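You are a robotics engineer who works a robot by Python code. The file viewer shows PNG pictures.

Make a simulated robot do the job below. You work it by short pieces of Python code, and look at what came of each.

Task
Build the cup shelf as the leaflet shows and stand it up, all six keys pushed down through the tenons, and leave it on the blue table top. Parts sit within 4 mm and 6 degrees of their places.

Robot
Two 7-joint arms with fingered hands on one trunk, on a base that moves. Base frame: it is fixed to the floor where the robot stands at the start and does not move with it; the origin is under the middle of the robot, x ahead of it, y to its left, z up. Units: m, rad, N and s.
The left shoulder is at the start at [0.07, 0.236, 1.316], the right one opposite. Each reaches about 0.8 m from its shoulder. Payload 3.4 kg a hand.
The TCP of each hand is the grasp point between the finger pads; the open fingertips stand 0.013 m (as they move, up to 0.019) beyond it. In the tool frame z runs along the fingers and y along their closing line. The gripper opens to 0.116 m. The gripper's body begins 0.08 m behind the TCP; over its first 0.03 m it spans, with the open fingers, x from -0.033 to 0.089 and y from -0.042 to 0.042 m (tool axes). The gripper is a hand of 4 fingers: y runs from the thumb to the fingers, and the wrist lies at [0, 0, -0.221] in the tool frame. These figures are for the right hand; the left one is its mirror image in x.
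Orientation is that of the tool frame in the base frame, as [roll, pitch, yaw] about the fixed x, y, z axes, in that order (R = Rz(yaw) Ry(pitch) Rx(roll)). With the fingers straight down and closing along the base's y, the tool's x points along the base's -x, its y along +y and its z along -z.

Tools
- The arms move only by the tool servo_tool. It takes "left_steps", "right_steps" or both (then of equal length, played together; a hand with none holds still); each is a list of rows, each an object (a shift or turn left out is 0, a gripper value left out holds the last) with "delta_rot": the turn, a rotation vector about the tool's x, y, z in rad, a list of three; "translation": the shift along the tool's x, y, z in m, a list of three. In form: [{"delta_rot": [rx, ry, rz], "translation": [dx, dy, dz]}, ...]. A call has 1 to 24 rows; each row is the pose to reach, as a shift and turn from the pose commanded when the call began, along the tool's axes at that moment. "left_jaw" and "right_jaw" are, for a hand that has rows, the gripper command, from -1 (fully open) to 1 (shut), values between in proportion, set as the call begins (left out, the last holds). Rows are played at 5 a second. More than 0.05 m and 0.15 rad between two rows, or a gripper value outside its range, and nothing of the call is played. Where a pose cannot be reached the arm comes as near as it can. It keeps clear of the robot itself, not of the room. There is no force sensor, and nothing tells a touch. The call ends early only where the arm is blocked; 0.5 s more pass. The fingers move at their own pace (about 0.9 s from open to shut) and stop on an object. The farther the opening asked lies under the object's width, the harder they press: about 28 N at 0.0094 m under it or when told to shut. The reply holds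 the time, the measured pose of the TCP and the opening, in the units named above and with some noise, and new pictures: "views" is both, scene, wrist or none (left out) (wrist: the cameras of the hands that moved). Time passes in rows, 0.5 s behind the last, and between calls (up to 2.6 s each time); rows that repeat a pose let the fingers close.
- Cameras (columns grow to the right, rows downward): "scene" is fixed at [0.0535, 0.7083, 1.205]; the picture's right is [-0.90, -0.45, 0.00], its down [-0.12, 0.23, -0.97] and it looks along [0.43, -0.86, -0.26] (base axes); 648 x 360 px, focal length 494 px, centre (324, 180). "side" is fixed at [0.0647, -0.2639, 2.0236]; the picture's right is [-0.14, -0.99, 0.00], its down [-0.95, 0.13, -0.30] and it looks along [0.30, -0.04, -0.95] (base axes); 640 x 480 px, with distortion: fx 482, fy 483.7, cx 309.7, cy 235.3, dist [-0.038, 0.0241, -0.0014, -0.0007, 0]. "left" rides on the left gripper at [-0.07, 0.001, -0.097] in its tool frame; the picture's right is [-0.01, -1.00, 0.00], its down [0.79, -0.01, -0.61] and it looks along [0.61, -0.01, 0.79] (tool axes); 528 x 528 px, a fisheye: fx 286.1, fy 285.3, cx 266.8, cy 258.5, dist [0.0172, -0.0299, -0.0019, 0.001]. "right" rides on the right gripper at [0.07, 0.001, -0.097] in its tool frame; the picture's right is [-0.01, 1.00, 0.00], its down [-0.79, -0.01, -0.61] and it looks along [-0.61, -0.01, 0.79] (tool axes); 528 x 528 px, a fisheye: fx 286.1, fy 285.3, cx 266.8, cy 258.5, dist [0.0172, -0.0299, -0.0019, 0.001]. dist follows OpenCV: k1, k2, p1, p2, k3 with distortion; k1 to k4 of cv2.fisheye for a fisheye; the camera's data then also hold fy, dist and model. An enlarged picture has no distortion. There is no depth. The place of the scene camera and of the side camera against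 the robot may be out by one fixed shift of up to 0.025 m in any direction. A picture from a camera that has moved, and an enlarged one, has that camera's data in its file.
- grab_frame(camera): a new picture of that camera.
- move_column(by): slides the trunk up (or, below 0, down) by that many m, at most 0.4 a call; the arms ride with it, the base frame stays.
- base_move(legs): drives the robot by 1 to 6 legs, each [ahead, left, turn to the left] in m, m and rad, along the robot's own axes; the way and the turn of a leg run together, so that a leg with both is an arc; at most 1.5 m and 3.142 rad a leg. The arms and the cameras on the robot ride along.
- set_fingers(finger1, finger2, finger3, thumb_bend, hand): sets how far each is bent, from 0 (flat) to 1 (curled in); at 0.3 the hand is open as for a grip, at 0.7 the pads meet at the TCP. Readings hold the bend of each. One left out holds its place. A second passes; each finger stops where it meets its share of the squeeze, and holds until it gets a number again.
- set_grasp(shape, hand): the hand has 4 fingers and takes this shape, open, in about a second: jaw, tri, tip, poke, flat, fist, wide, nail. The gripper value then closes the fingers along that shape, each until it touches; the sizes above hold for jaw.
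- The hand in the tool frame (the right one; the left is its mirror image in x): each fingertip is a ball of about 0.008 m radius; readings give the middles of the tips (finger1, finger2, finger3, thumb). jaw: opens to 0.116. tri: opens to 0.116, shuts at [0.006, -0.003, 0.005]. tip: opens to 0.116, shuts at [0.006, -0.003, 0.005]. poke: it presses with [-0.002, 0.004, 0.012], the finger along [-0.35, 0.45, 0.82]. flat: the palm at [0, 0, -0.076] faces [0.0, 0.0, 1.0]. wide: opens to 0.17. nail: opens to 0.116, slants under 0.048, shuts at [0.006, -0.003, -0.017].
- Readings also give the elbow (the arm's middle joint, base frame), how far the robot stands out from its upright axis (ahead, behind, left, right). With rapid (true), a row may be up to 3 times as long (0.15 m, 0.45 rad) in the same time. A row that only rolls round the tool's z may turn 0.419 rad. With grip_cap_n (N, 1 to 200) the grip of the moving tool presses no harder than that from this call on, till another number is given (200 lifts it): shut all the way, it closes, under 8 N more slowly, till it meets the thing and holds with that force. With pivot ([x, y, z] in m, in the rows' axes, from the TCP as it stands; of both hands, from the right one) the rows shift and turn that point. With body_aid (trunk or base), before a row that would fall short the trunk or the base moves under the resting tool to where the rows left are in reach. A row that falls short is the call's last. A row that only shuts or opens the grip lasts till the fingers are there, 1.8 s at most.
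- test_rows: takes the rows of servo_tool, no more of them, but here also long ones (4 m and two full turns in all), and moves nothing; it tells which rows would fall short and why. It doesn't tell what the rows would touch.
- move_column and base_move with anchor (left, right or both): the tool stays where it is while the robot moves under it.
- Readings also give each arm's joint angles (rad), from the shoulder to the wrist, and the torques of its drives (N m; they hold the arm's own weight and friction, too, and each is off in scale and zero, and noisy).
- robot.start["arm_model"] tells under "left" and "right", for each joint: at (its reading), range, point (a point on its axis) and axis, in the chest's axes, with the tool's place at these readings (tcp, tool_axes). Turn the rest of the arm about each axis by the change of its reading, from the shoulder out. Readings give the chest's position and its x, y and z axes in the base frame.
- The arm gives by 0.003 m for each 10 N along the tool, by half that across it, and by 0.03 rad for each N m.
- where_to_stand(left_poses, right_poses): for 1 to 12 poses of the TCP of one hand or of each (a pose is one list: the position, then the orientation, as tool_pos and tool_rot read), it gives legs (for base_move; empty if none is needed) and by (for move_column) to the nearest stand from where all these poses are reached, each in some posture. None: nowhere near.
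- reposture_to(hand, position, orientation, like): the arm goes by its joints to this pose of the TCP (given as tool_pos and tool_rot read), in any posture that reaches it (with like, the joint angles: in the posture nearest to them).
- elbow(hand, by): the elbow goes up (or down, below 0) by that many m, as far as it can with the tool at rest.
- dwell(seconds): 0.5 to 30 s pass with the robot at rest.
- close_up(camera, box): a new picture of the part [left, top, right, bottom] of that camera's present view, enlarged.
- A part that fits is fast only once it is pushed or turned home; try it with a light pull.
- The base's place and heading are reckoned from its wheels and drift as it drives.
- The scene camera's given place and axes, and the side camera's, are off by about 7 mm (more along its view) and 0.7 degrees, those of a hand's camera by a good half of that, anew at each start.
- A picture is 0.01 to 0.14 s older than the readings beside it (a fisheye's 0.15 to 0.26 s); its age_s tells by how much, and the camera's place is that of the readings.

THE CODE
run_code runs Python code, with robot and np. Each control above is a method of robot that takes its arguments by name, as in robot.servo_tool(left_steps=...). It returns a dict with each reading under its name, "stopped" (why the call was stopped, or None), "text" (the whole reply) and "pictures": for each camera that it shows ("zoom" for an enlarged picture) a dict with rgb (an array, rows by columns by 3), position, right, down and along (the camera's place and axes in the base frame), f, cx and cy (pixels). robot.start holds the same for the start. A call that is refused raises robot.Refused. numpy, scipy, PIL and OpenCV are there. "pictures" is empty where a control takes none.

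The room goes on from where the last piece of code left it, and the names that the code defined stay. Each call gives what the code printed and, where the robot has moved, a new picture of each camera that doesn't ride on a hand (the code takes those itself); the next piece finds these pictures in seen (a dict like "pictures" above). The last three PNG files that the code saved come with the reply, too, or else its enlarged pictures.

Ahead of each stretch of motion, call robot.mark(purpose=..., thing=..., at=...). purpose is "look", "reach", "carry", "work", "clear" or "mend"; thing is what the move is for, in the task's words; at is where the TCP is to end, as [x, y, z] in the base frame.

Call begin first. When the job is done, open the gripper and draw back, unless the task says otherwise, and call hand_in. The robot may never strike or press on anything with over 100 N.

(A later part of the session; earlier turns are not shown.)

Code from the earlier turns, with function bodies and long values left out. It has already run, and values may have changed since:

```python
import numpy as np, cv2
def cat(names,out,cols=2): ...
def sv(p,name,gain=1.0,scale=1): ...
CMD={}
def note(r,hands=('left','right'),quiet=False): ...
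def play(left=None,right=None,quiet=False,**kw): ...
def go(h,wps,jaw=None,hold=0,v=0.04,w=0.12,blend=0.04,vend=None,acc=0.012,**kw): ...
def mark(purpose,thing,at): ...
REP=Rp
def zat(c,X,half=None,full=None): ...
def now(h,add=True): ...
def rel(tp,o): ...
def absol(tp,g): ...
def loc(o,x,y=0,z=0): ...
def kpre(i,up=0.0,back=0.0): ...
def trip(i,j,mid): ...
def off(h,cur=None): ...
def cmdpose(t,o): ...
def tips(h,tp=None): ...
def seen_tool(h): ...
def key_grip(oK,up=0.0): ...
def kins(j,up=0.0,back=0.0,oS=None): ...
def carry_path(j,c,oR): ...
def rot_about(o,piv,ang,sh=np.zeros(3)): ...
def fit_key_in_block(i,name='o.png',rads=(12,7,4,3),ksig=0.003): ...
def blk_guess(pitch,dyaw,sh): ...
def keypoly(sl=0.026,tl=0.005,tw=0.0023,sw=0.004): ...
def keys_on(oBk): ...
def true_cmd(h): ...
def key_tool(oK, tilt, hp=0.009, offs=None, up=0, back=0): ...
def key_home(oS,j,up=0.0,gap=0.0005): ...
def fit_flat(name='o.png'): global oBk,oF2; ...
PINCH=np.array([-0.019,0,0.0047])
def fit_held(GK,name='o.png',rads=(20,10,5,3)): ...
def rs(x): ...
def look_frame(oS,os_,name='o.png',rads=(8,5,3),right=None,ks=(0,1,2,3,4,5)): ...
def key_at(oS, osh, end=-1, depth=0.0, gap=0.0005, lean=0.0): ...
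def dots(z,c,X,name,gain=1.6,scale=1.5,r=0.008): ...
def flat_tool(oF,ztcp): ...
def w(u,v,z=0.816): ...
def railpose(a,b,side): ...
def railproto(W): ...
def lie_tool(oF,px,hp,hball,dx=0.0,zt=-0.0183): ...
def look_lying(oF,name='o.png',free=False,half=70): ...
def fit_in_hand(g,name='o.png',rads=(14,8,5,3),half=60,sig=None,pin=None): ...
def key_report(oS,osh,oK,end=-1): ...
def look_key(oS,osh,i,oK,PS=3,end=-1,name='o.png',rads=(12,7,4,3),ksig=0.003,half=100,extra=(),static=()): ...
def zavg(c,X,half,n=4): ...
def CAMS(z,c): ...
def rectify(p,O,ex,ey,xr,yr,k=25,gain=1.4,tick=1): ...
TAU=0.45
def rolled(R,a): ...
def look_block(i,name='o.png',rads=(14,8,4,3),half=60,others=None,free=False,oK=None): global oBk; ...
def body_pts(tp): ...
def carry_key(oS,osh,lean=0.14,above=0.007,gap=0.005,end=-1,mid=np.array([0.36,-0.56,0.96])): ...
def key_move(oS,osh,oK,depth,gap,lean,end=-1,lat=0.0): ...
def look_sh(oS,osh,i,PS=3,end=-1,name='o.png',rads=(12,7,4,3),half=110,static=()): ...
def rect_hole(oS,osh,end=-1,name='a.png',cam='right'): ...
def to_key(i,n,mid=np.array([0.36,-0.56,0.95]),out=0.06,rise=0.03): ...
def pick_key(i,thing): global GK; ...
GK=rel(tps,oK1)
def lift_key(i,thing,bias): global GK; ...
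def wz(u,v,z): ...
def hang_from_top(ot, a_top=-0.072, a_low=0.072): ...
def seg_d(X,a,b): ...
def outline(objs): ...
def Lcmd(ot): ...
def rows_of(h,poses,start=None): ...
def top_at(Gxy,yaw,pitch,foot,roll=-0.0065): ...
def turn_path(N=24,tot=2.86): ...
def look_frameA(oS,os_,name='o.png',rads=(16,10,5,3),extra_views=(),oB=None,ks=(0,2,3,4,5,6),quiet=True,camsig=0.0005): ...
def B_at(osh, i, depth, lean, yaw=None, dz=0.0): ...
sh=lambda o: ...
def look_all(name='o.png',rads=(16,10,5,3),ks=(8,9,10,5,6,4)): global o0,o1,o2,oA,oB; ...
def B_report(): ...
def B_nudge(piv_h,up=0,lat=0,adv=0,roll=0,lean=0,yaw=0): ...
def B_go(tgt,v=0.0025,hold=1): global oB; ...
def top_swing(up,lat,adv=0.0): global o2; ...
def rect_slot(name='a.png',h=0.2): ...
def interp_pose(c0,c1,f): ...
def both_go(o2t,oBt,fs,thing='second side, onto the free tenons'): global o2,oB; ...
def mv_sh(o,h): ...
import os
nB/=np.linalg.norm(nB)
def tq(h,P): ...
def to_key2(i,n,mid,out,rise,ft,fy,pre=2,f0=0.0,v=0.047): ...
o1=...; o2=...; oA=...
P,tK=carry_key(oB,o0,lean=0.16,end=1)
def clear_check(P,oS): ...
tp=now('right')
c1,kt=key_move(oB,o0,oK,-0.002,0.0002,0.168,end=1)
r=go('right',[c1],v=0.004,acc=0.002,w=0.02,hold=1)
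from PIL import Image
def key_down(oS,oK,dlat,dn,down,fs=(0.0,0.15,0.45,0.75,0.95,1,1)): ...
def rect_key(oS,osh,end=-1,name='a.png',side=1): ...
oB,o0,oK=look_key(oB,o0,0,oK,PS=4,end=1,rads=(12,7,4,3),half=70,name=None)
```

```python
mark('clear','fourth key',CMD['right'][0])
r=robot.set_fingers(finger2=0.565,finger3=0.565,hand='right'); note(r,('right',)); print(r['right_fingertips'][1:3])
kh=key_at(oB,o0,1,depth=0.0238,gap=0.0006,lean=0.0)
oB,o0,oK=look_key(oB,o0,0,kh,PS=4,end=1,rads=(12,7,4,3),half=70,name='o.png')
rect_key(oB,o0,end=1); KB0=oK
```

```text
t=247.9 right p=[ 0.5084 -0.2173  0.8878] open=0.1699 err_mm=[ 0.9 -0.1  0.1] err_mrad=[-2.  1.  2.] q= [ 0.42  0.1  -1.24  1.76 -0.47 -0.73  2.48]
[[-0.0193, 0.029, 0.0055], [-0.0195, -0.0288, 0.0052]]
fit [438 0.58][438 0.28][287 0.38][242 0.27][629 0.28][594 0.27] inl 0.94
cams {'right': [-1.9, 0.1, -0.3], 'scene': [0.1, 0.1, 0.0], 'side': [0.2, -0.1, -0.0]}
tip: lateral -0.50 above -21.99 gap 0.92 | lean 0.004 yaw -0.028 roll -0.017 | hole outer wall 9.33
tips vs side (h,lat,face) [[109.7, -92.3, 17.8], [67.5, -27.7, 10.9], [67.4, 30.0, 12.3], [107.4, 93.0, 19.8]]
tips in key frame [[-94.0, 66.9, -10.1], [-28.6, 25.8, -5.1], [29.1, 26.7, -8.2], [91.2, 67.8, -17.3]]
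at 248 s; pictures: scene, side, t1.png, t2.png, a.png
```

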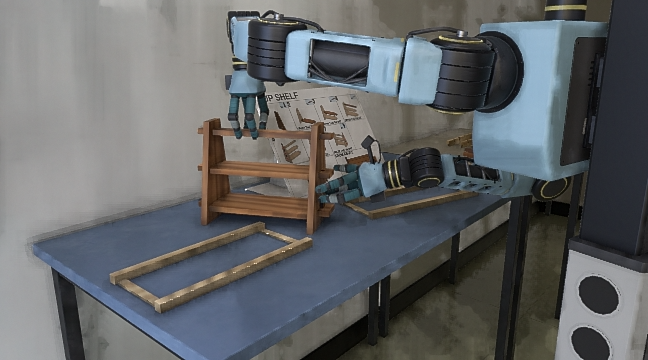

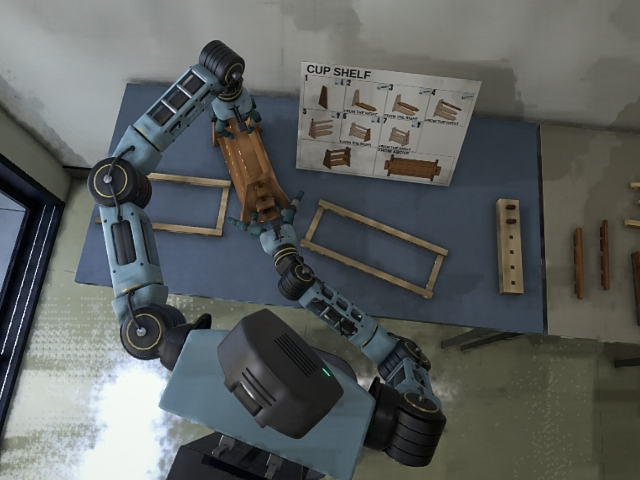

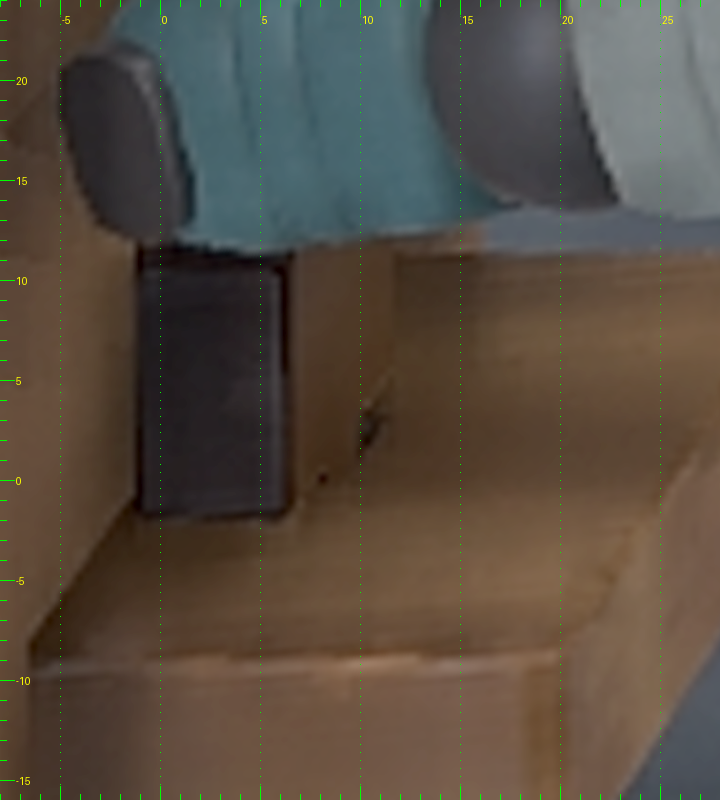

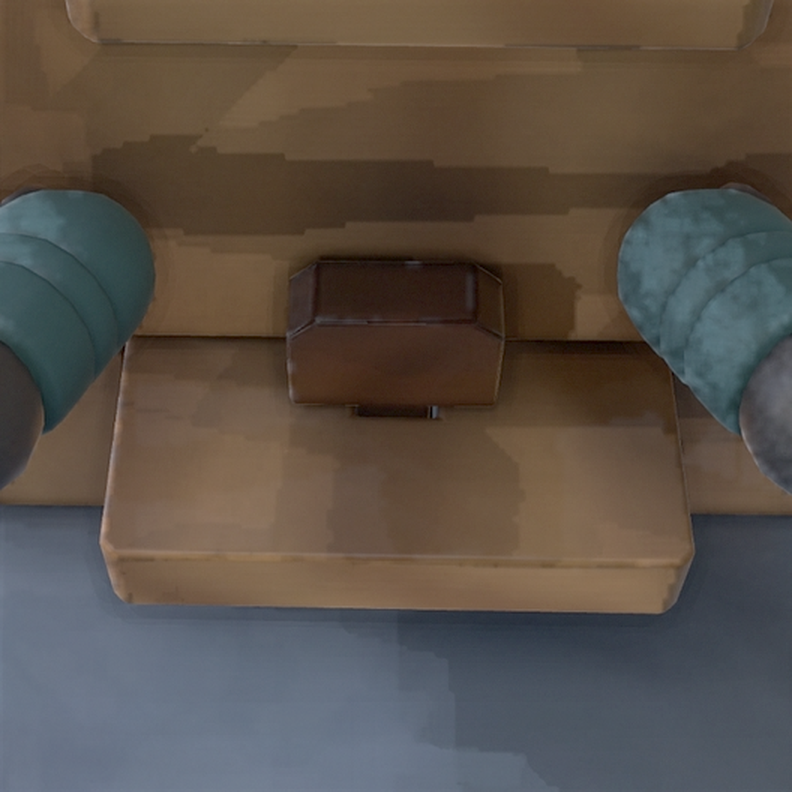

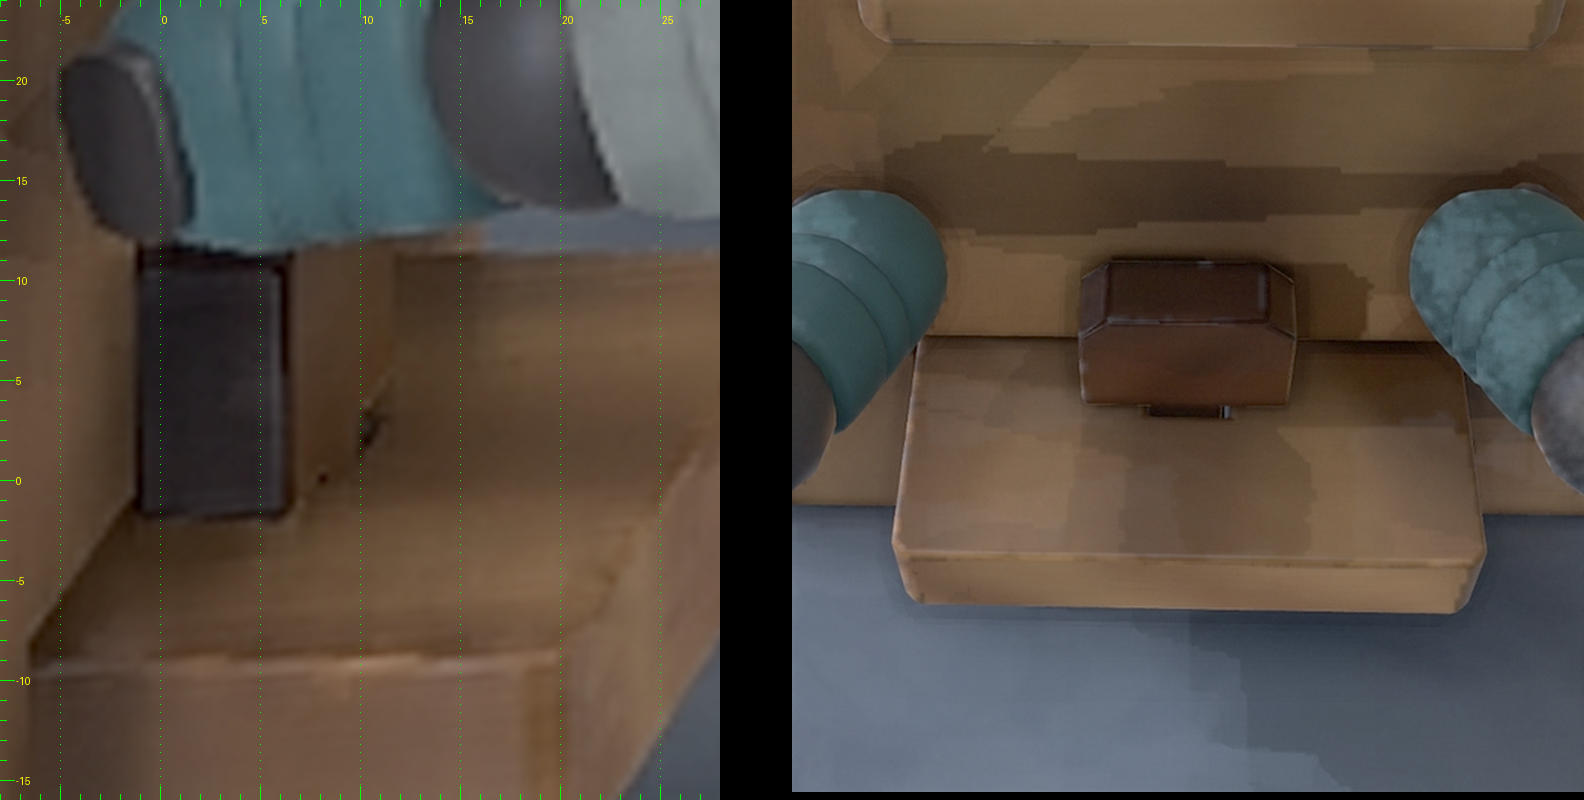

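```python
def rect_key(oS,osh,end=-1,name='a.png',side=1):
    n=oS[0][:,2]; up=oS[0][:,0]; nz=osh[0][:,2]*np.sign(osh[0][2,2]); top=loc(osh,end*0.1339)+nz*0.00575; O=top-n*((top-oS[1])@n-0.0069)
    z=zavg('scene',O+n*0.012+up*0.005,54); p=CAMS(z,'scene'); lat=oS[0][:,1]*np.sign(oS[0][:,1]@(p['position']-O))
    A=rectify(p,O+lat*0.004,n,up,(-8,28),(-16,24),k=20)
    z=zat('right',O+n*0.005+up*0.004,half=70); B=Image.fromarray(np.clip(np.asarray(z['rgb']).astype(float)*1.6,0,255).astype(np.uint8)).resize((800,800),Image.BICUBIC)
    C=Image.new('RGB',(A.width+800,800)); C.paste(A,(0,0)); C.paste(B,(A.width,0)); C.save(name)
P,t1=to_key(4,nB,out=0.06,rise=0.012)
P=P+[P[-1]]
print(len(P),np.round(t1[0],4),tq('right',P))
GKs=GK; clear_check(P,oB)
for p,R in P[:5]: print(np.round((p-oB[1])@oB[0]*1000))
```

```text
22 [ 0.386  -0.8384  0.8712] every row is in reach
{'upper': (0.0338, 'side1'), 'lower': (0.0067, 'side1'), 'key': (0.0, 'tenon0')}
[91.  2. 33.]
[96. -1. 60.]
[104. -25.  92.]
[111. -64. 113.]
[ 118. -104.  134.]
at 248 s; pictures: scene, side
```

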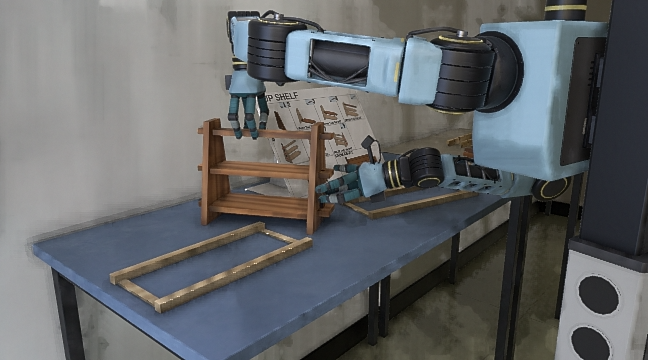

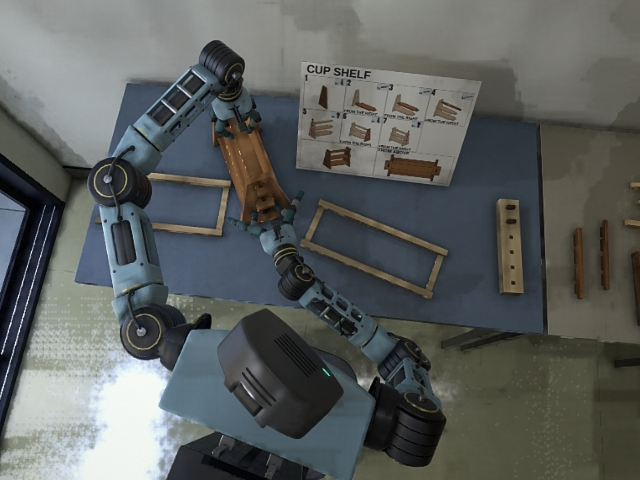

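```python
mark('reach','fifth key',t1[0])
r=play(right=P)
oK,tps=look_block(4)
```

```text
t=253.5 right p=[ 0.3878 -0.8403  0.8727] open=0.1699 err_mm=[ 1.8 -1.9  1.5] err_mrad=[ 2. -0. -1.] q= [ 0.76  1.24 -1.1   1.44  2.16 -0.16  0.73]
fit [350 0.30][155 0.63][336 0.14][396 0.31] inl 0.93
cams {'right': [1.0, -0.2, 0.4], 'side': [-0.2, 0.1, -0.1], 'scene': [0.0, -0.0, -0.1]}
block moved [ 0.  -0.1 -0. ] key moved [-0.1 -0.1  0.1] yaw -0.214
tips in key frame [[-27.9, 22.3, -9.6], [28.3, 22.0, -10.2]] seen-cmd [ 1.3 -1.5  0.7] [0.9 2.4 0.5]
at 254 s; pictures: scene, side, o.png
```

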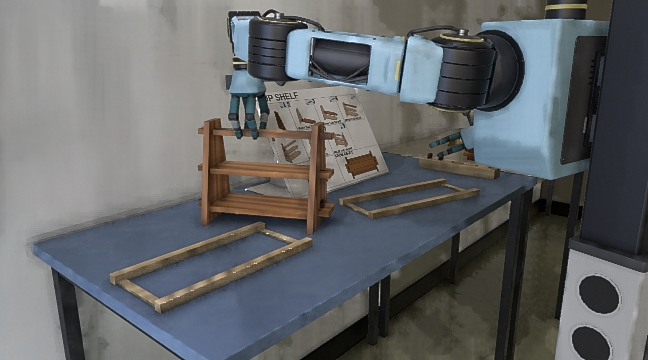

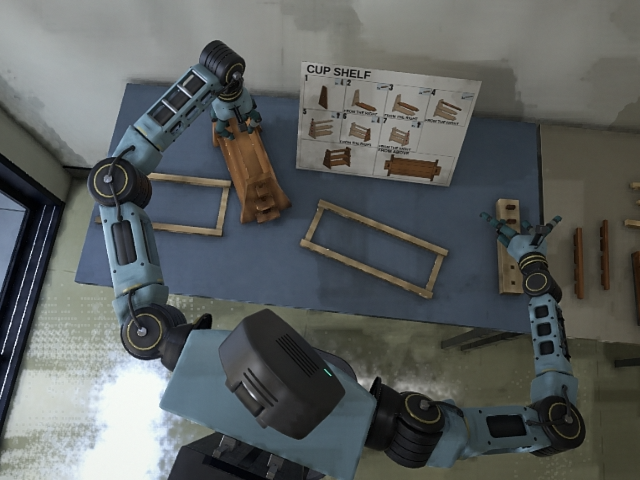

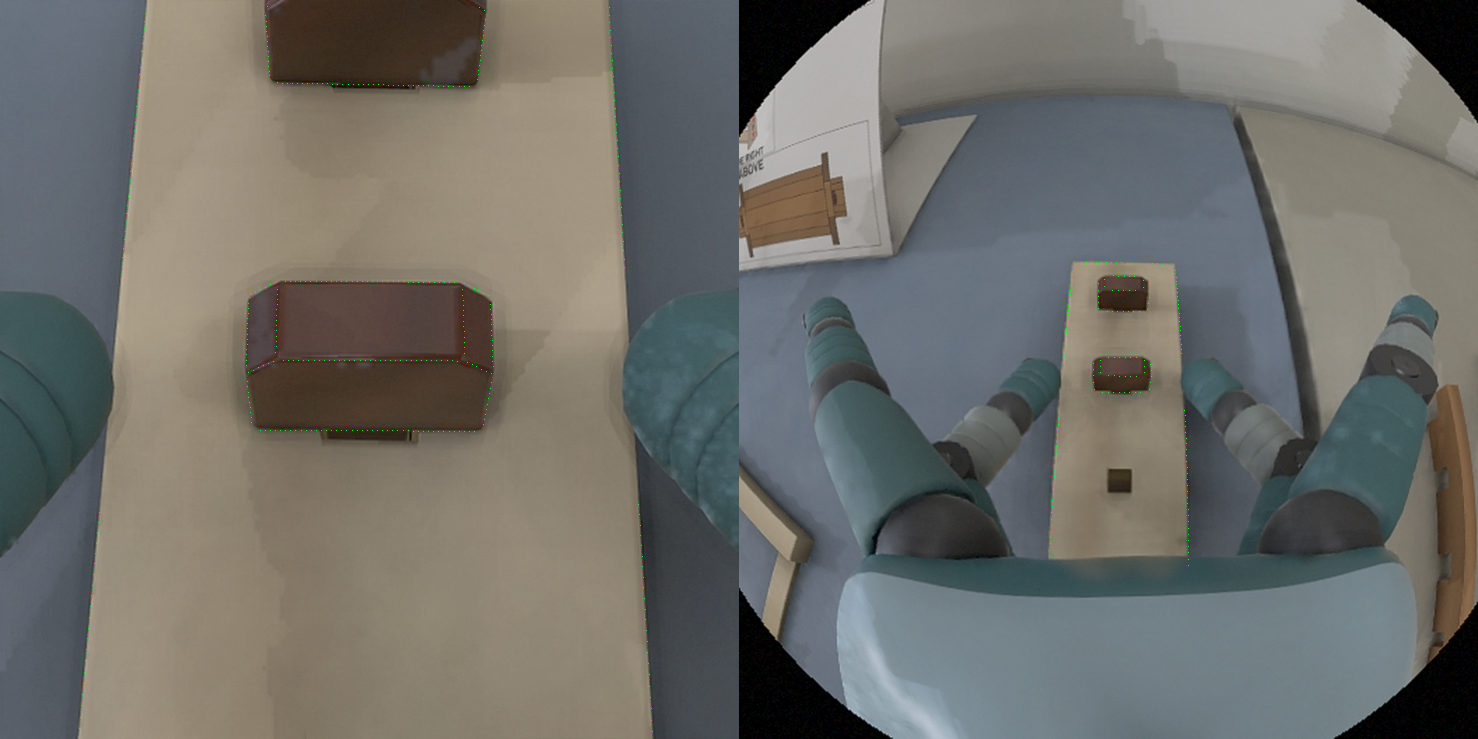

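```python
def pick_key(i,thing,offs=0.0015):
    global GK
    oK=REP[5+i]; tps=seen_tool('right'); oR=(CMD['right'][0]-tps[0],tps[1].T@CMD['right'][1])
    t2=key_tool(oK,TAU,hp=0.010,offs=offs); c2=cmdpose(t2,oR)
    mark('reach',thing,t2[0]); r=go('right',[c2],v=0.007,acc=0.003,vend=0.6,hold=1)
    oK,tps=look_block(i,name=None)
    e=(tps[0]+tps[1]@PINCH-oK[1])@oK[0]-np.array([0,0.010,-0.0022]); print('pinch error mm',np.round(e*1000,2))
    if abs(e[0])>0.0009 or abs(e[1])>0.0013 or abs(e[2])>0.0009:
        print('not pinching'); return False
    return do_pinch(i)
def do_pinch(i):
    global GK
    r=robot.set_fingers(finger2=0.65,finger3=0.65,hand='right'); note(r,('right',)); print(r['right_fingertips'][1:3])
    oK1,tps=look_block(i,name='a.png'); GK=rel(tps,oK1)
    T=np.array(r['right_fingertips']); return T[1,1]-T[2,1]<0.0355
ok=pick_key(4,'fifth key'); print(ok)
```

```text
t=254.9 right p=[ 0.3941 -0.841   0.8596] open=0.1699 err_mm=[-0.4 -1.3  1. ] err_mrad=[3. 6. 4.] q= [ 0.75  1.19 -1.1   1.39  2.15 -0.15  0.72]
fit [350 0.29][156 0.57][326 0.22][364 0.30] inl 0.92
cams {'right': [1.0, -0.9, 1.4], 'side': [-0.1, 0.1, -0.1], 'scene': [-0.0, -0.0, -0.0]}
block moved [0. 0. 0.] key moved [ 0.  -0.1 -0. ] yaw -0.217
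tips in key frame [[-27.4, 10.6, -2.2], [28.8, 10.3, -2.6]] seen-cmd [ 0.2 -1.4  1.6] [2.4 6.  4.6]
pinch error mm [-0.02  0.95 -0.42]
t=256.2 right p=[ 0.3943 -0.8412  0.8594] open=0.1699 err_mm=[-0.2 -1.5  0.8] err_mrad=[3. 6. 6.] q= [ 0.75  1.19 -1.1   1.39  2.15 -0.15  0.72]
[[-0.0198, 0.0155, 0.006], [-0.0191, -0.0173, 0.0062]]
fit [222 0.22][132 0.66][307 0.19][375 0.31] inl 0.94
cams {'right': [1.4, -0.8, 0.9], 'side': [-0.2, 0.1, -0.1], 'scene': [-0.0, -0.0, -0.0]}
block moved [-0.   0.1  0. ] key moved [0.3 1.  0. ] yaw -0.218
tips in key frame [[-16.6, 9.0, -1.3], [16.2, 9.6, -1.1]] seen-cmd [ 0.7 -1.5  1. ] [1.7 5.9 4.6]
True
at 256 s; pictures: scene, side, a.png
```

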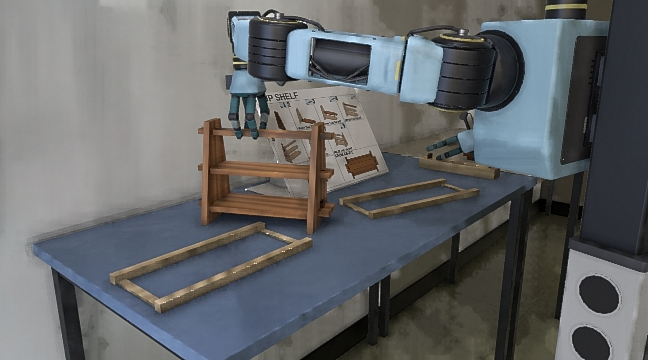

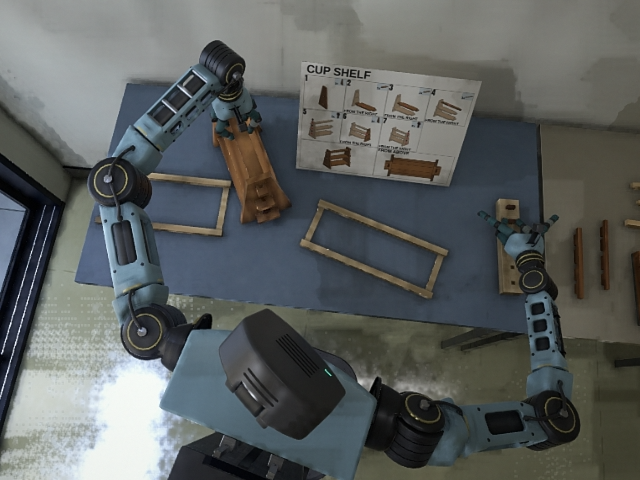

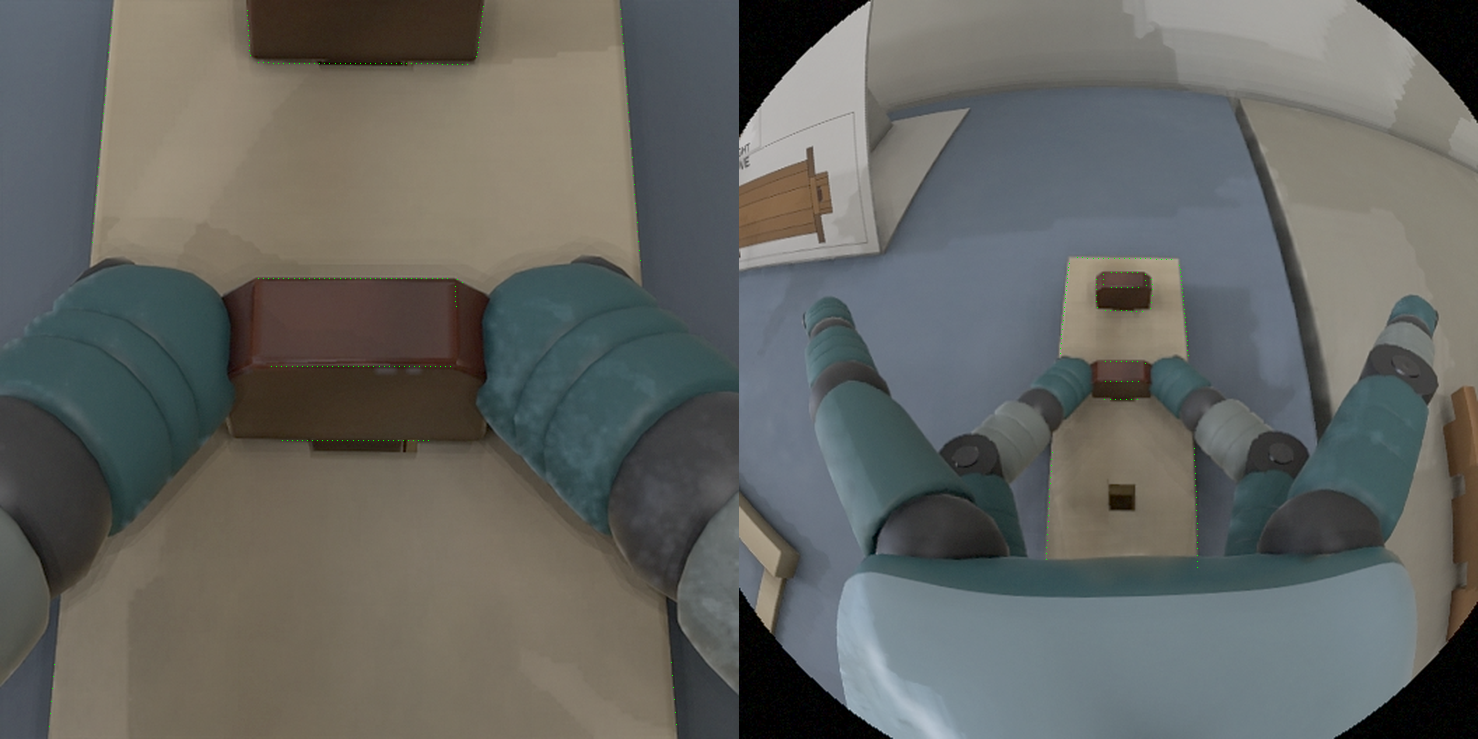

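```python
lift_key(4,'fifth key',np.array([-0.0008,0.0002,0]))
oA,o0,o1,o2,oB=look_frameA(oA,[o0,o1,o2],oB=oB,name=None,rads=(10,5,3),extra_views=[('side',zat('side',loc(oB,0.1),half=53))],camsig=0.0007); B_report()
rect_hole(oB,o1,end=1,name='h1.png',cam='side')
P,tK=carry_key(oB,o1,lean=0.16,end=1)
print(len(P),np.round(tK[0],4),tq('right',P[:24])); clear_check(P,oB)
```

```text
t=258.1 right p=[ 0.394  -0.8405  0.8899] open=0.1699 err_mm=[ 0.3 -1.  -0.7] err_mrad=[3. 6. 6.] q= [ 0.92  1.26 -1.26  1.46  2.02 -0.15  0.93]
[[-0.0188, 0.0167, 0.005], [-0.0191, -0.0173, 0.0062]]
fit [359 0.28][119 0.69][335 0.18][419 0.31] inl 0.95
cams {'right': [0.5, -0.5, -1.7], 'side': [-0.2, 0.0, -0.0], 'scene': [0.0, -0.0, 0.0]}
block moved [ 0.2  0.7 -0. ] key moved [ 0.4 -0.5 -1.6] yaw -0.244
tips in key frame [[-18.0, 9.9, -1.2], [16.0, 9.8, -1.3]] seen-cmd [ 0.9 -1.9 -0.3] [2.4 6.3 2.7]
turned [-0.0035 -0.0241 -0.0217] moved [-0.0741  0.1079 -0.1397]
fit [223 0.36][218 0.45][456 0.25][522 0.30][766 0.31][368 0.22][422 0.30][355 0.24][710 0.28] inl 0.94
cams {'left': [1.8, 1.0, -0.3], 'scene': [-0.2, 0.1, 0.2], 'side': [-0.1, -0.2, -0.1]}
tenon tip: out/left/up mm [ 0.5   0.06 -0.27]  roll/pitch/yaw mrad [-1.2 -2.9 -3.1]
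tenon tip: out/left/up mm [ 0.53  0.13 -0.19]  roll/pitch/yaw mrad [-1.4 -3.4 -4.3]
tenon tip: out/left/up mm [ 1.27 -0.36  0.63]  roll/pitch/yaw mrad [-5.3 -1.9  2.3]
side A lean out -0.0028 roll 0.0015 foot low mm -0.6 [ 0.7658 -0.1635  0.7998]
pitch [0.0001, 0.0006, -0.0009] tenon end heights vs nominal [np.float64(-0.59), np.float64(-0.36), np.float64(-0.01)]
tenon 0 end vs slot: up -0.02 lateral 0.63 depth 39.61 | pitch 7 yaw 4 roll 0
tenon 1 end vs slot: up 0.20 lateral 1.04 depth 39.28 | pitch 8 yaw 5 roll -0
tenon 2 end vs slot: up 0.56 lateral -0.39 depth 39.66 | pitch 6 yaw -2 roll -4
side B lean away 0.0071 foot low mm -0.4 [ 0.5268 -0.2153  0.7999]
21 [ 0.5041 -0.221   0.9827] every row is in reach
{'upper': (0.048, 'side2'), 'lower': (0.0073, 'side2'), 'key': (0.006, 'tenon1')}
at 258 s; pictures: scene, side, o.png, h1.png
```

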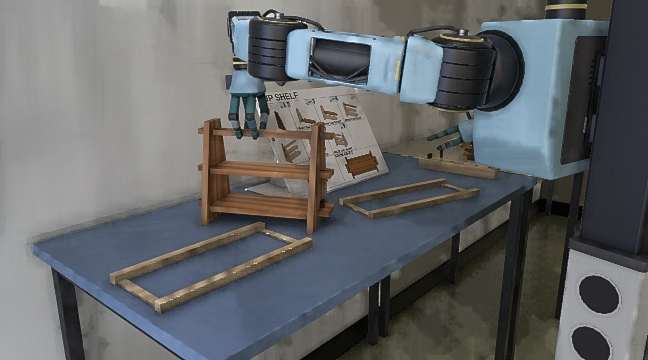

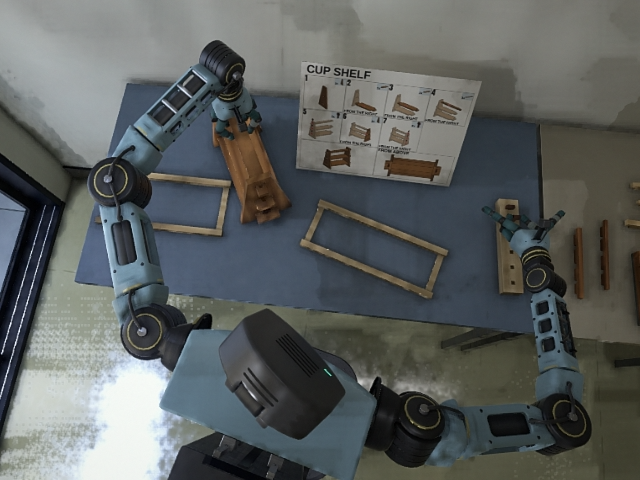

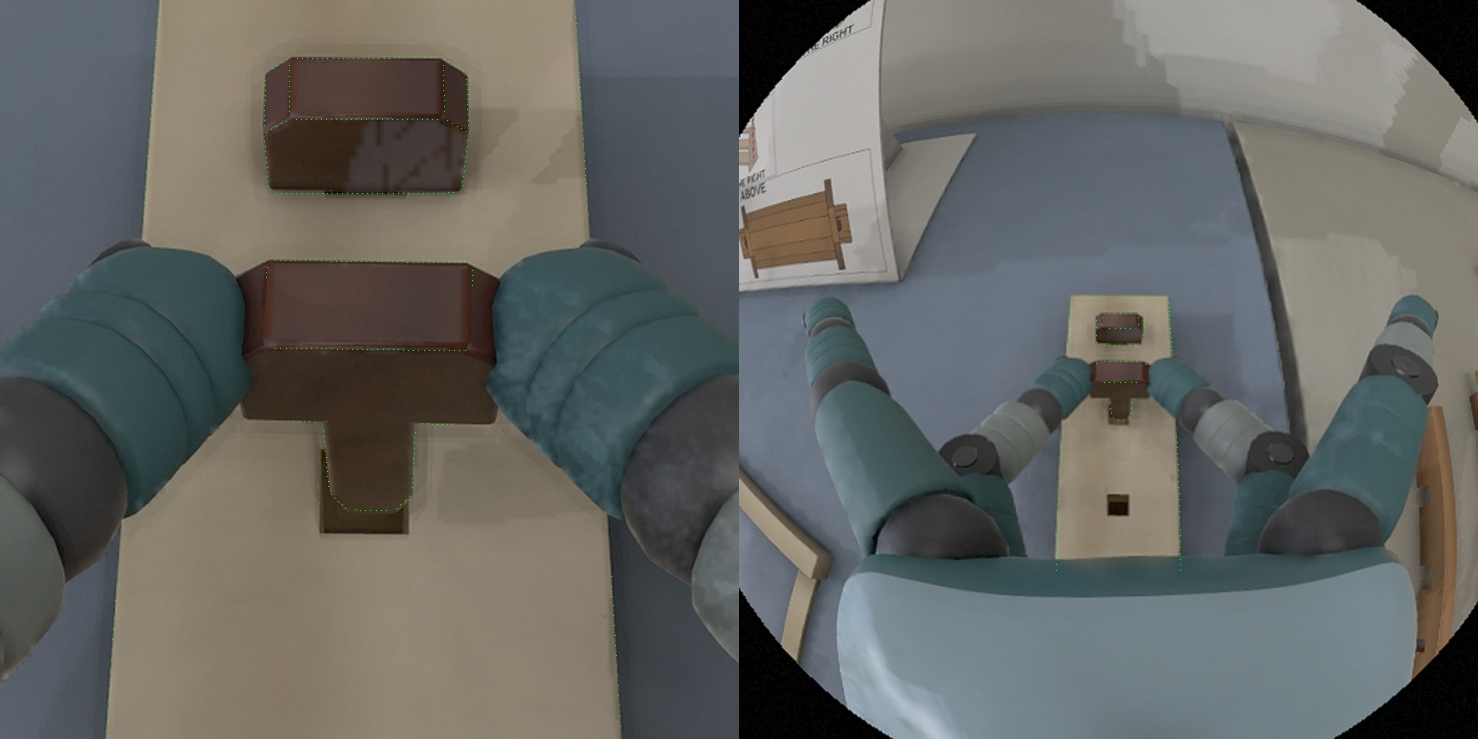

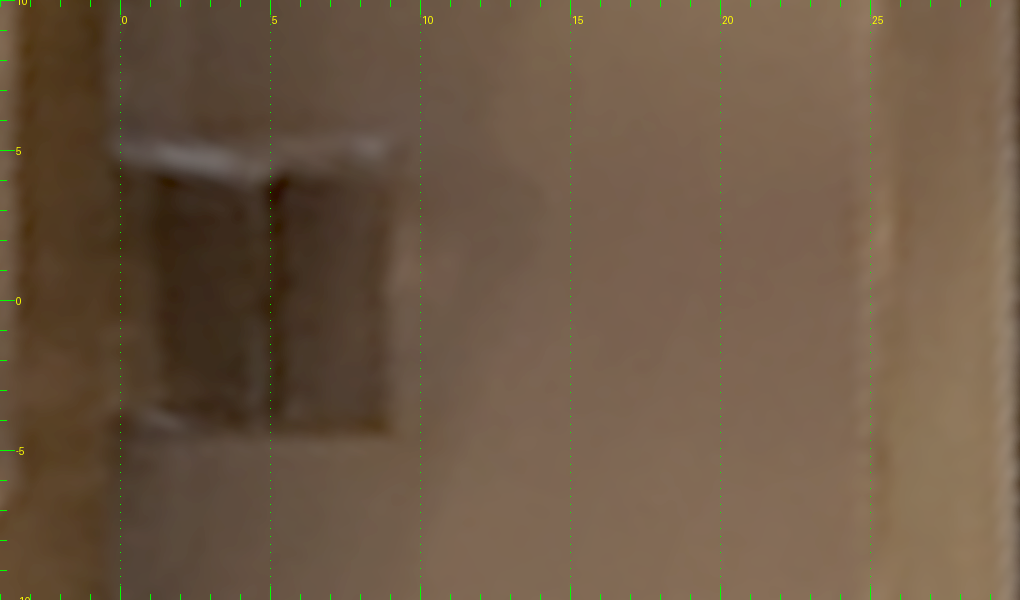

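```python
P,tK=carry_key(oB,o1,lean=0.18,end=1,above=0.0075,gap=0.0045); P=P+[P[-1]]
s=tq('right',P); print(s); assert 'every' in s
mark('carry','fifth key, to the middle tenon at the second side',tK[0])
r=play(right=P); print(r['right_fingertips'][1:3])
tp=now('right'); oK=absol(tp,GK)
oB,o1,oK=look_key(oB,o1,1,oK,PS=4,end=1,rads=(20,12,7,4,3),half=70)
rect_key(oB,o1,end=1)
```

```text
every row is in reach
t=263.2 right p=[ 0.505  -0.2206  0.9836] open=0.1699 err_mm=[1.4 0.5 0.6] err_mrad=[4. 2. 3.] q= [ 0.83  0.15 -1.36  1.97 -0.12 -1.03  2.59]
[[-0.0188, 0.0167, 0.005], [-0.0191, -0.0173, 0.0062]]
fit [518 0.42][497 0.34][304 0.52][366 0.27][491 0.29][656 0.33] inl 0.93
cams {'right': [0.4, -0.1, 0.3], 'scene': [-0.0, 0.0, -0.0], 'side': [-0.1, -0.0, 0.0]}
tip: lateral 0.17 above 7.71 gap 4.53 | lean 0.166 yaw 0.006 roll 0.010 | hole outer wall 8.88
tips vs side (h,lat,face) [[204.2, -95.4, 19.0], [164.0, -17.7, 15.2], [164.1, 16.4, 15.5], [205.8, 89.8, 24.5]]
tips in key frame [[-95.5, 51.5, 1.1], [-18.1, 10.4, -1.4], [15.9, 10.2, -1.4], [89.8, 52.0, -3.1]]
at 263 s; pictures: scene, side, o.png, a.png
```

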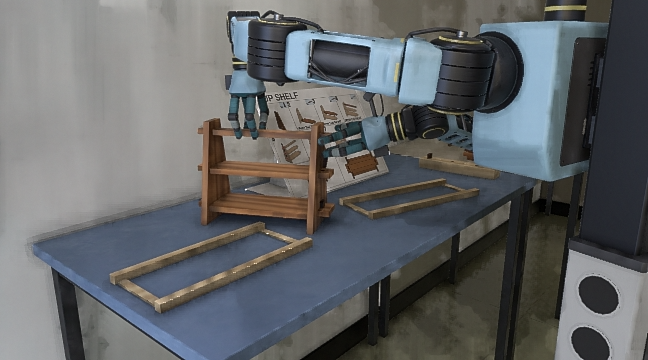

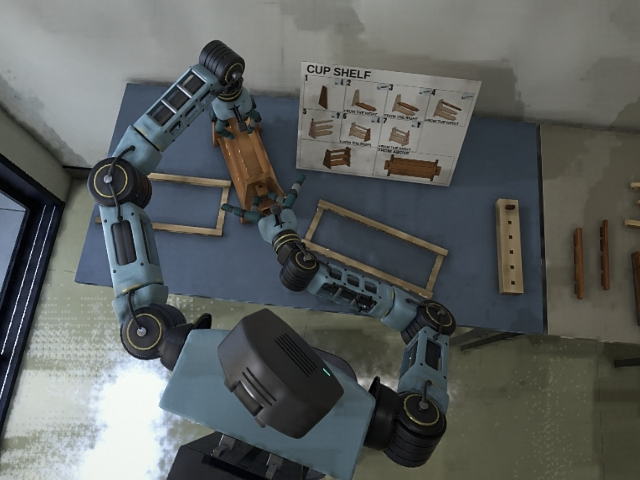

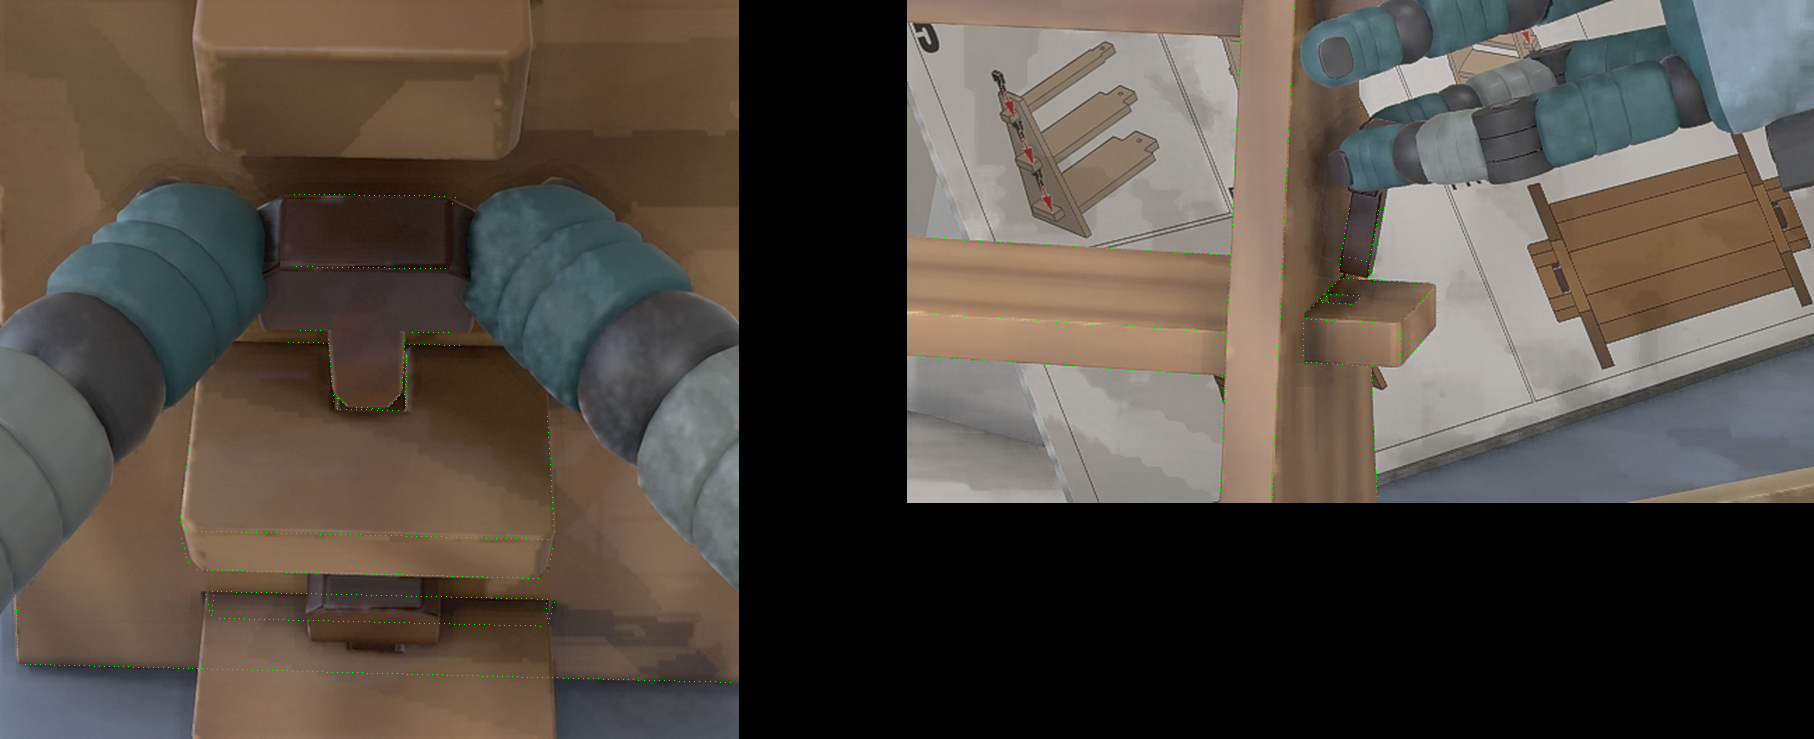

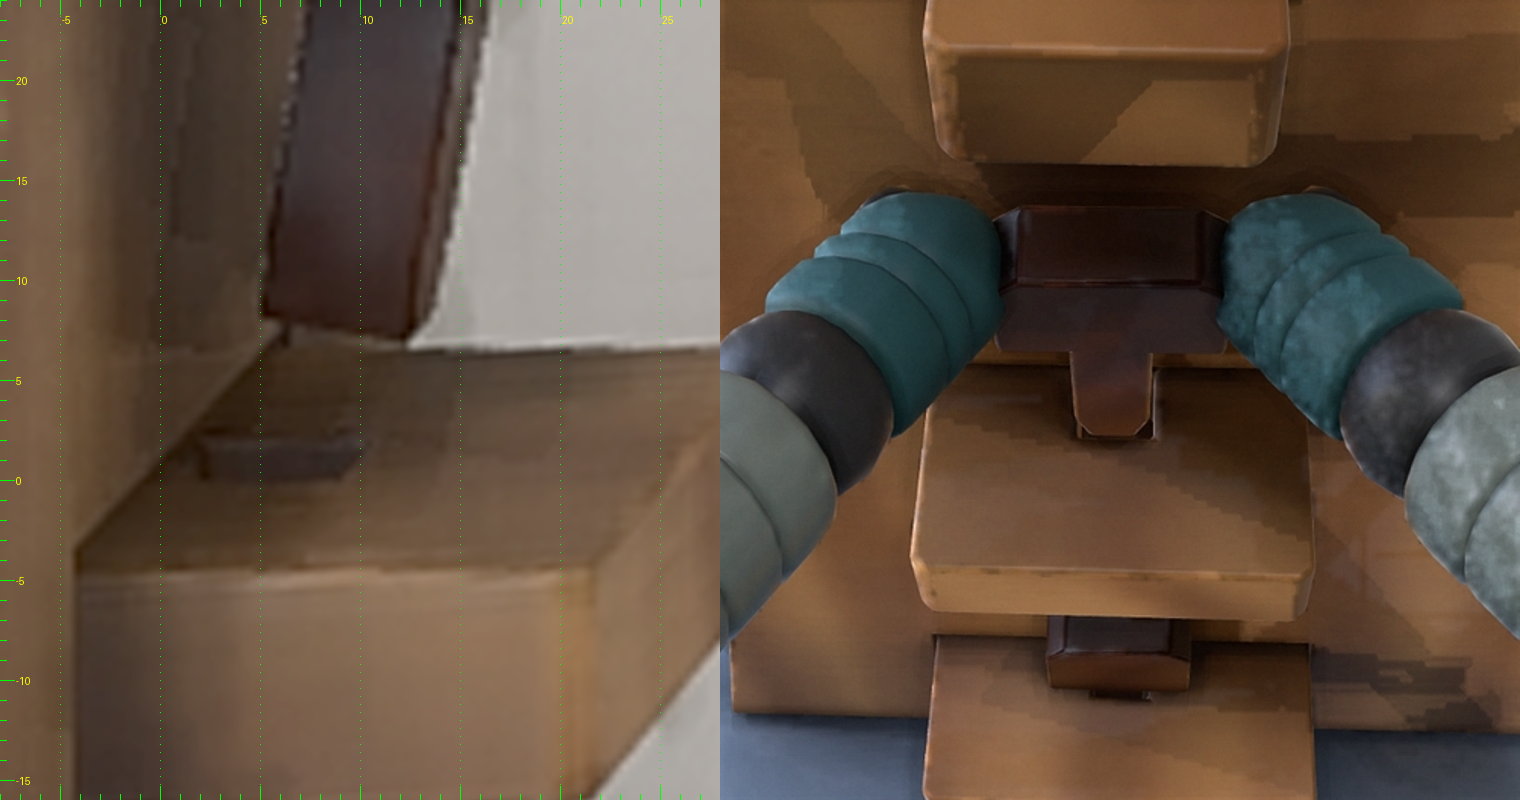

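```python
c1,kt=key_move(oB,o1,oK,-0.0022,0.0001,0.178,end=1)
mark('work','fifth key, into the middle tenon',c1[0])
r=go('right',[c1],v=0.004,acc=0.002,w=0.02,hold=1)
oB,o1,oK=look_key(oB,o1,1,kt,PS=4,end=1,rads=(12,7,4,3),half=70,name=None)
rect_key(oB,o1,end=1)
```

```text
t=264.2 right p=[ 0.5074 -0.221   0.9767] open=0.1699 err_mm=[ 0.2 -1.1 -0.7] err_mrad=[ 0.  3. -2.] q= [ 0.82  0.14 -1.37  1.94 -0.17 -1.02  2.6 ]
fit [501 0.48][496 0.34][312 0.54][365 0.27][505 0.32][650 0.33] inl 0.93
cams {'right': [-0.5, -0.9, 0.7], 'scene': [0.0, 0.1, -0.1], 'side': [0.0, 0.1, -0.0]}
tip: lateral -0.41 above 1.77 gap 0.98 | lean 0.177 yaw -0.005 roll -0.005 | hole outer wall 8.78
tips vs side (h,lat,face) [[199.6, -94.9, 17.2], [158.3, -17.8, 12.3], [157.9, 16.2, 12.1], [198.3, 90.4, 20.8]]
tips in key frame [[-95.4, 51.7, 1.3], [-18.1, 10.6, -1.4], [15.9, 10.3, -1.5], [89.8, 52.1, -3.2]]
at 264 s; pictures: scene, side, a.png
```

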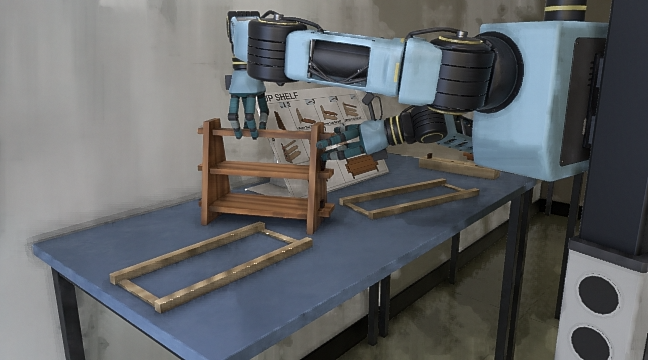

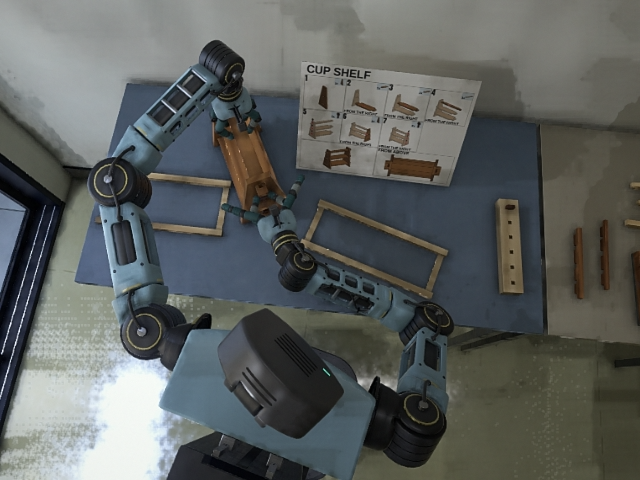

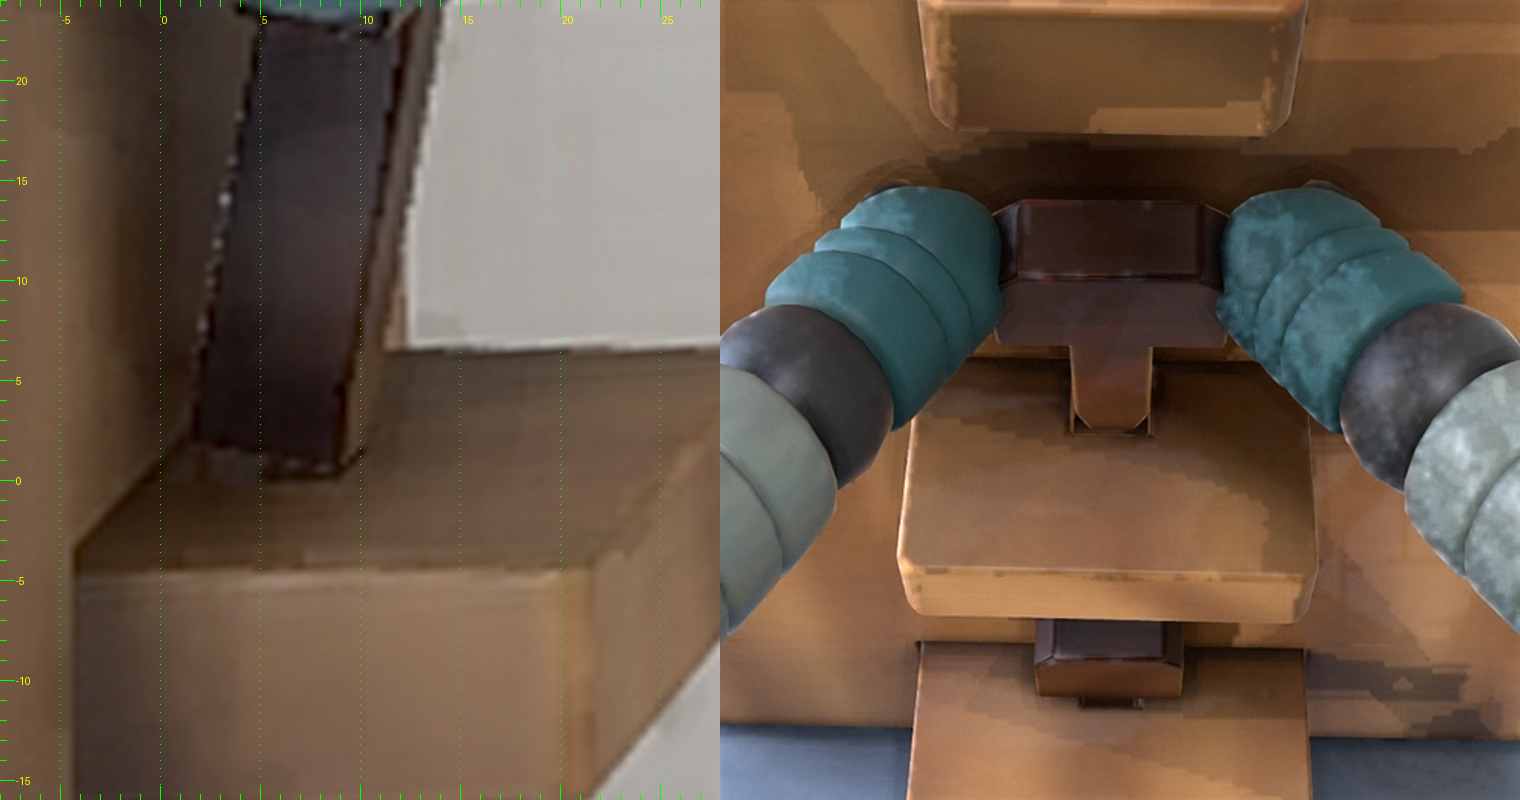

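```python
oK=key_down(oB,oK,0.0002,0.0009,0.0067,fs=(0.04,0.2,0.48,0.76,0.95,1,1))
oB,o1,oK=look_key(oB,o1,1,oK,PS=4,end=1,rads=(12,7,4,3),half=70,name=None)
rect_key(oB,o1,end=1)
```

```text
t=265.7 right p=[ 0.509  -0.22    0.9701] open=0.1699 err_mm=[ 1.  -0.5 -0.6] err_mrad=[ 0.  3. -2.] q= [ 0.82  0.15 -1.38  1.93 -0.18 -1.01  2.62]
[[-0.0188, 0.0167, 0.005], [-0.0188, -0.0184, 0.0059]]
fit [470 0.63][479 0.30][306 0.49][368 0.25][497 0.33][644 0.32] inl 0.93
cams {'right': [-0.3, 0.2, -0.4], 'scene': [-0.1, 0.0, 0.0], 'side': [0.1, -0.0, 0.0]}
tip: lateral -0.86 above -5.14 gap 0.23 | lean 0.155 yaw 0.010 roll -0.025 | hole outer wall 8.65
tips vs side (h,lat,face) [[192.6, -95.5, 15.8], [151.2, -18.4, 10.7], [151.2, 16.7, 10.8], [191.2, 89.8, 19.1]]
tips in key frame [[-96.8, 49.8, -1.2], [-18.7, 10.0, -1.6], [16.4, 10.8, -1.3], [88.5, 53.4, -2.5]]
at 266 s; pictures: scene, side, a.png
```

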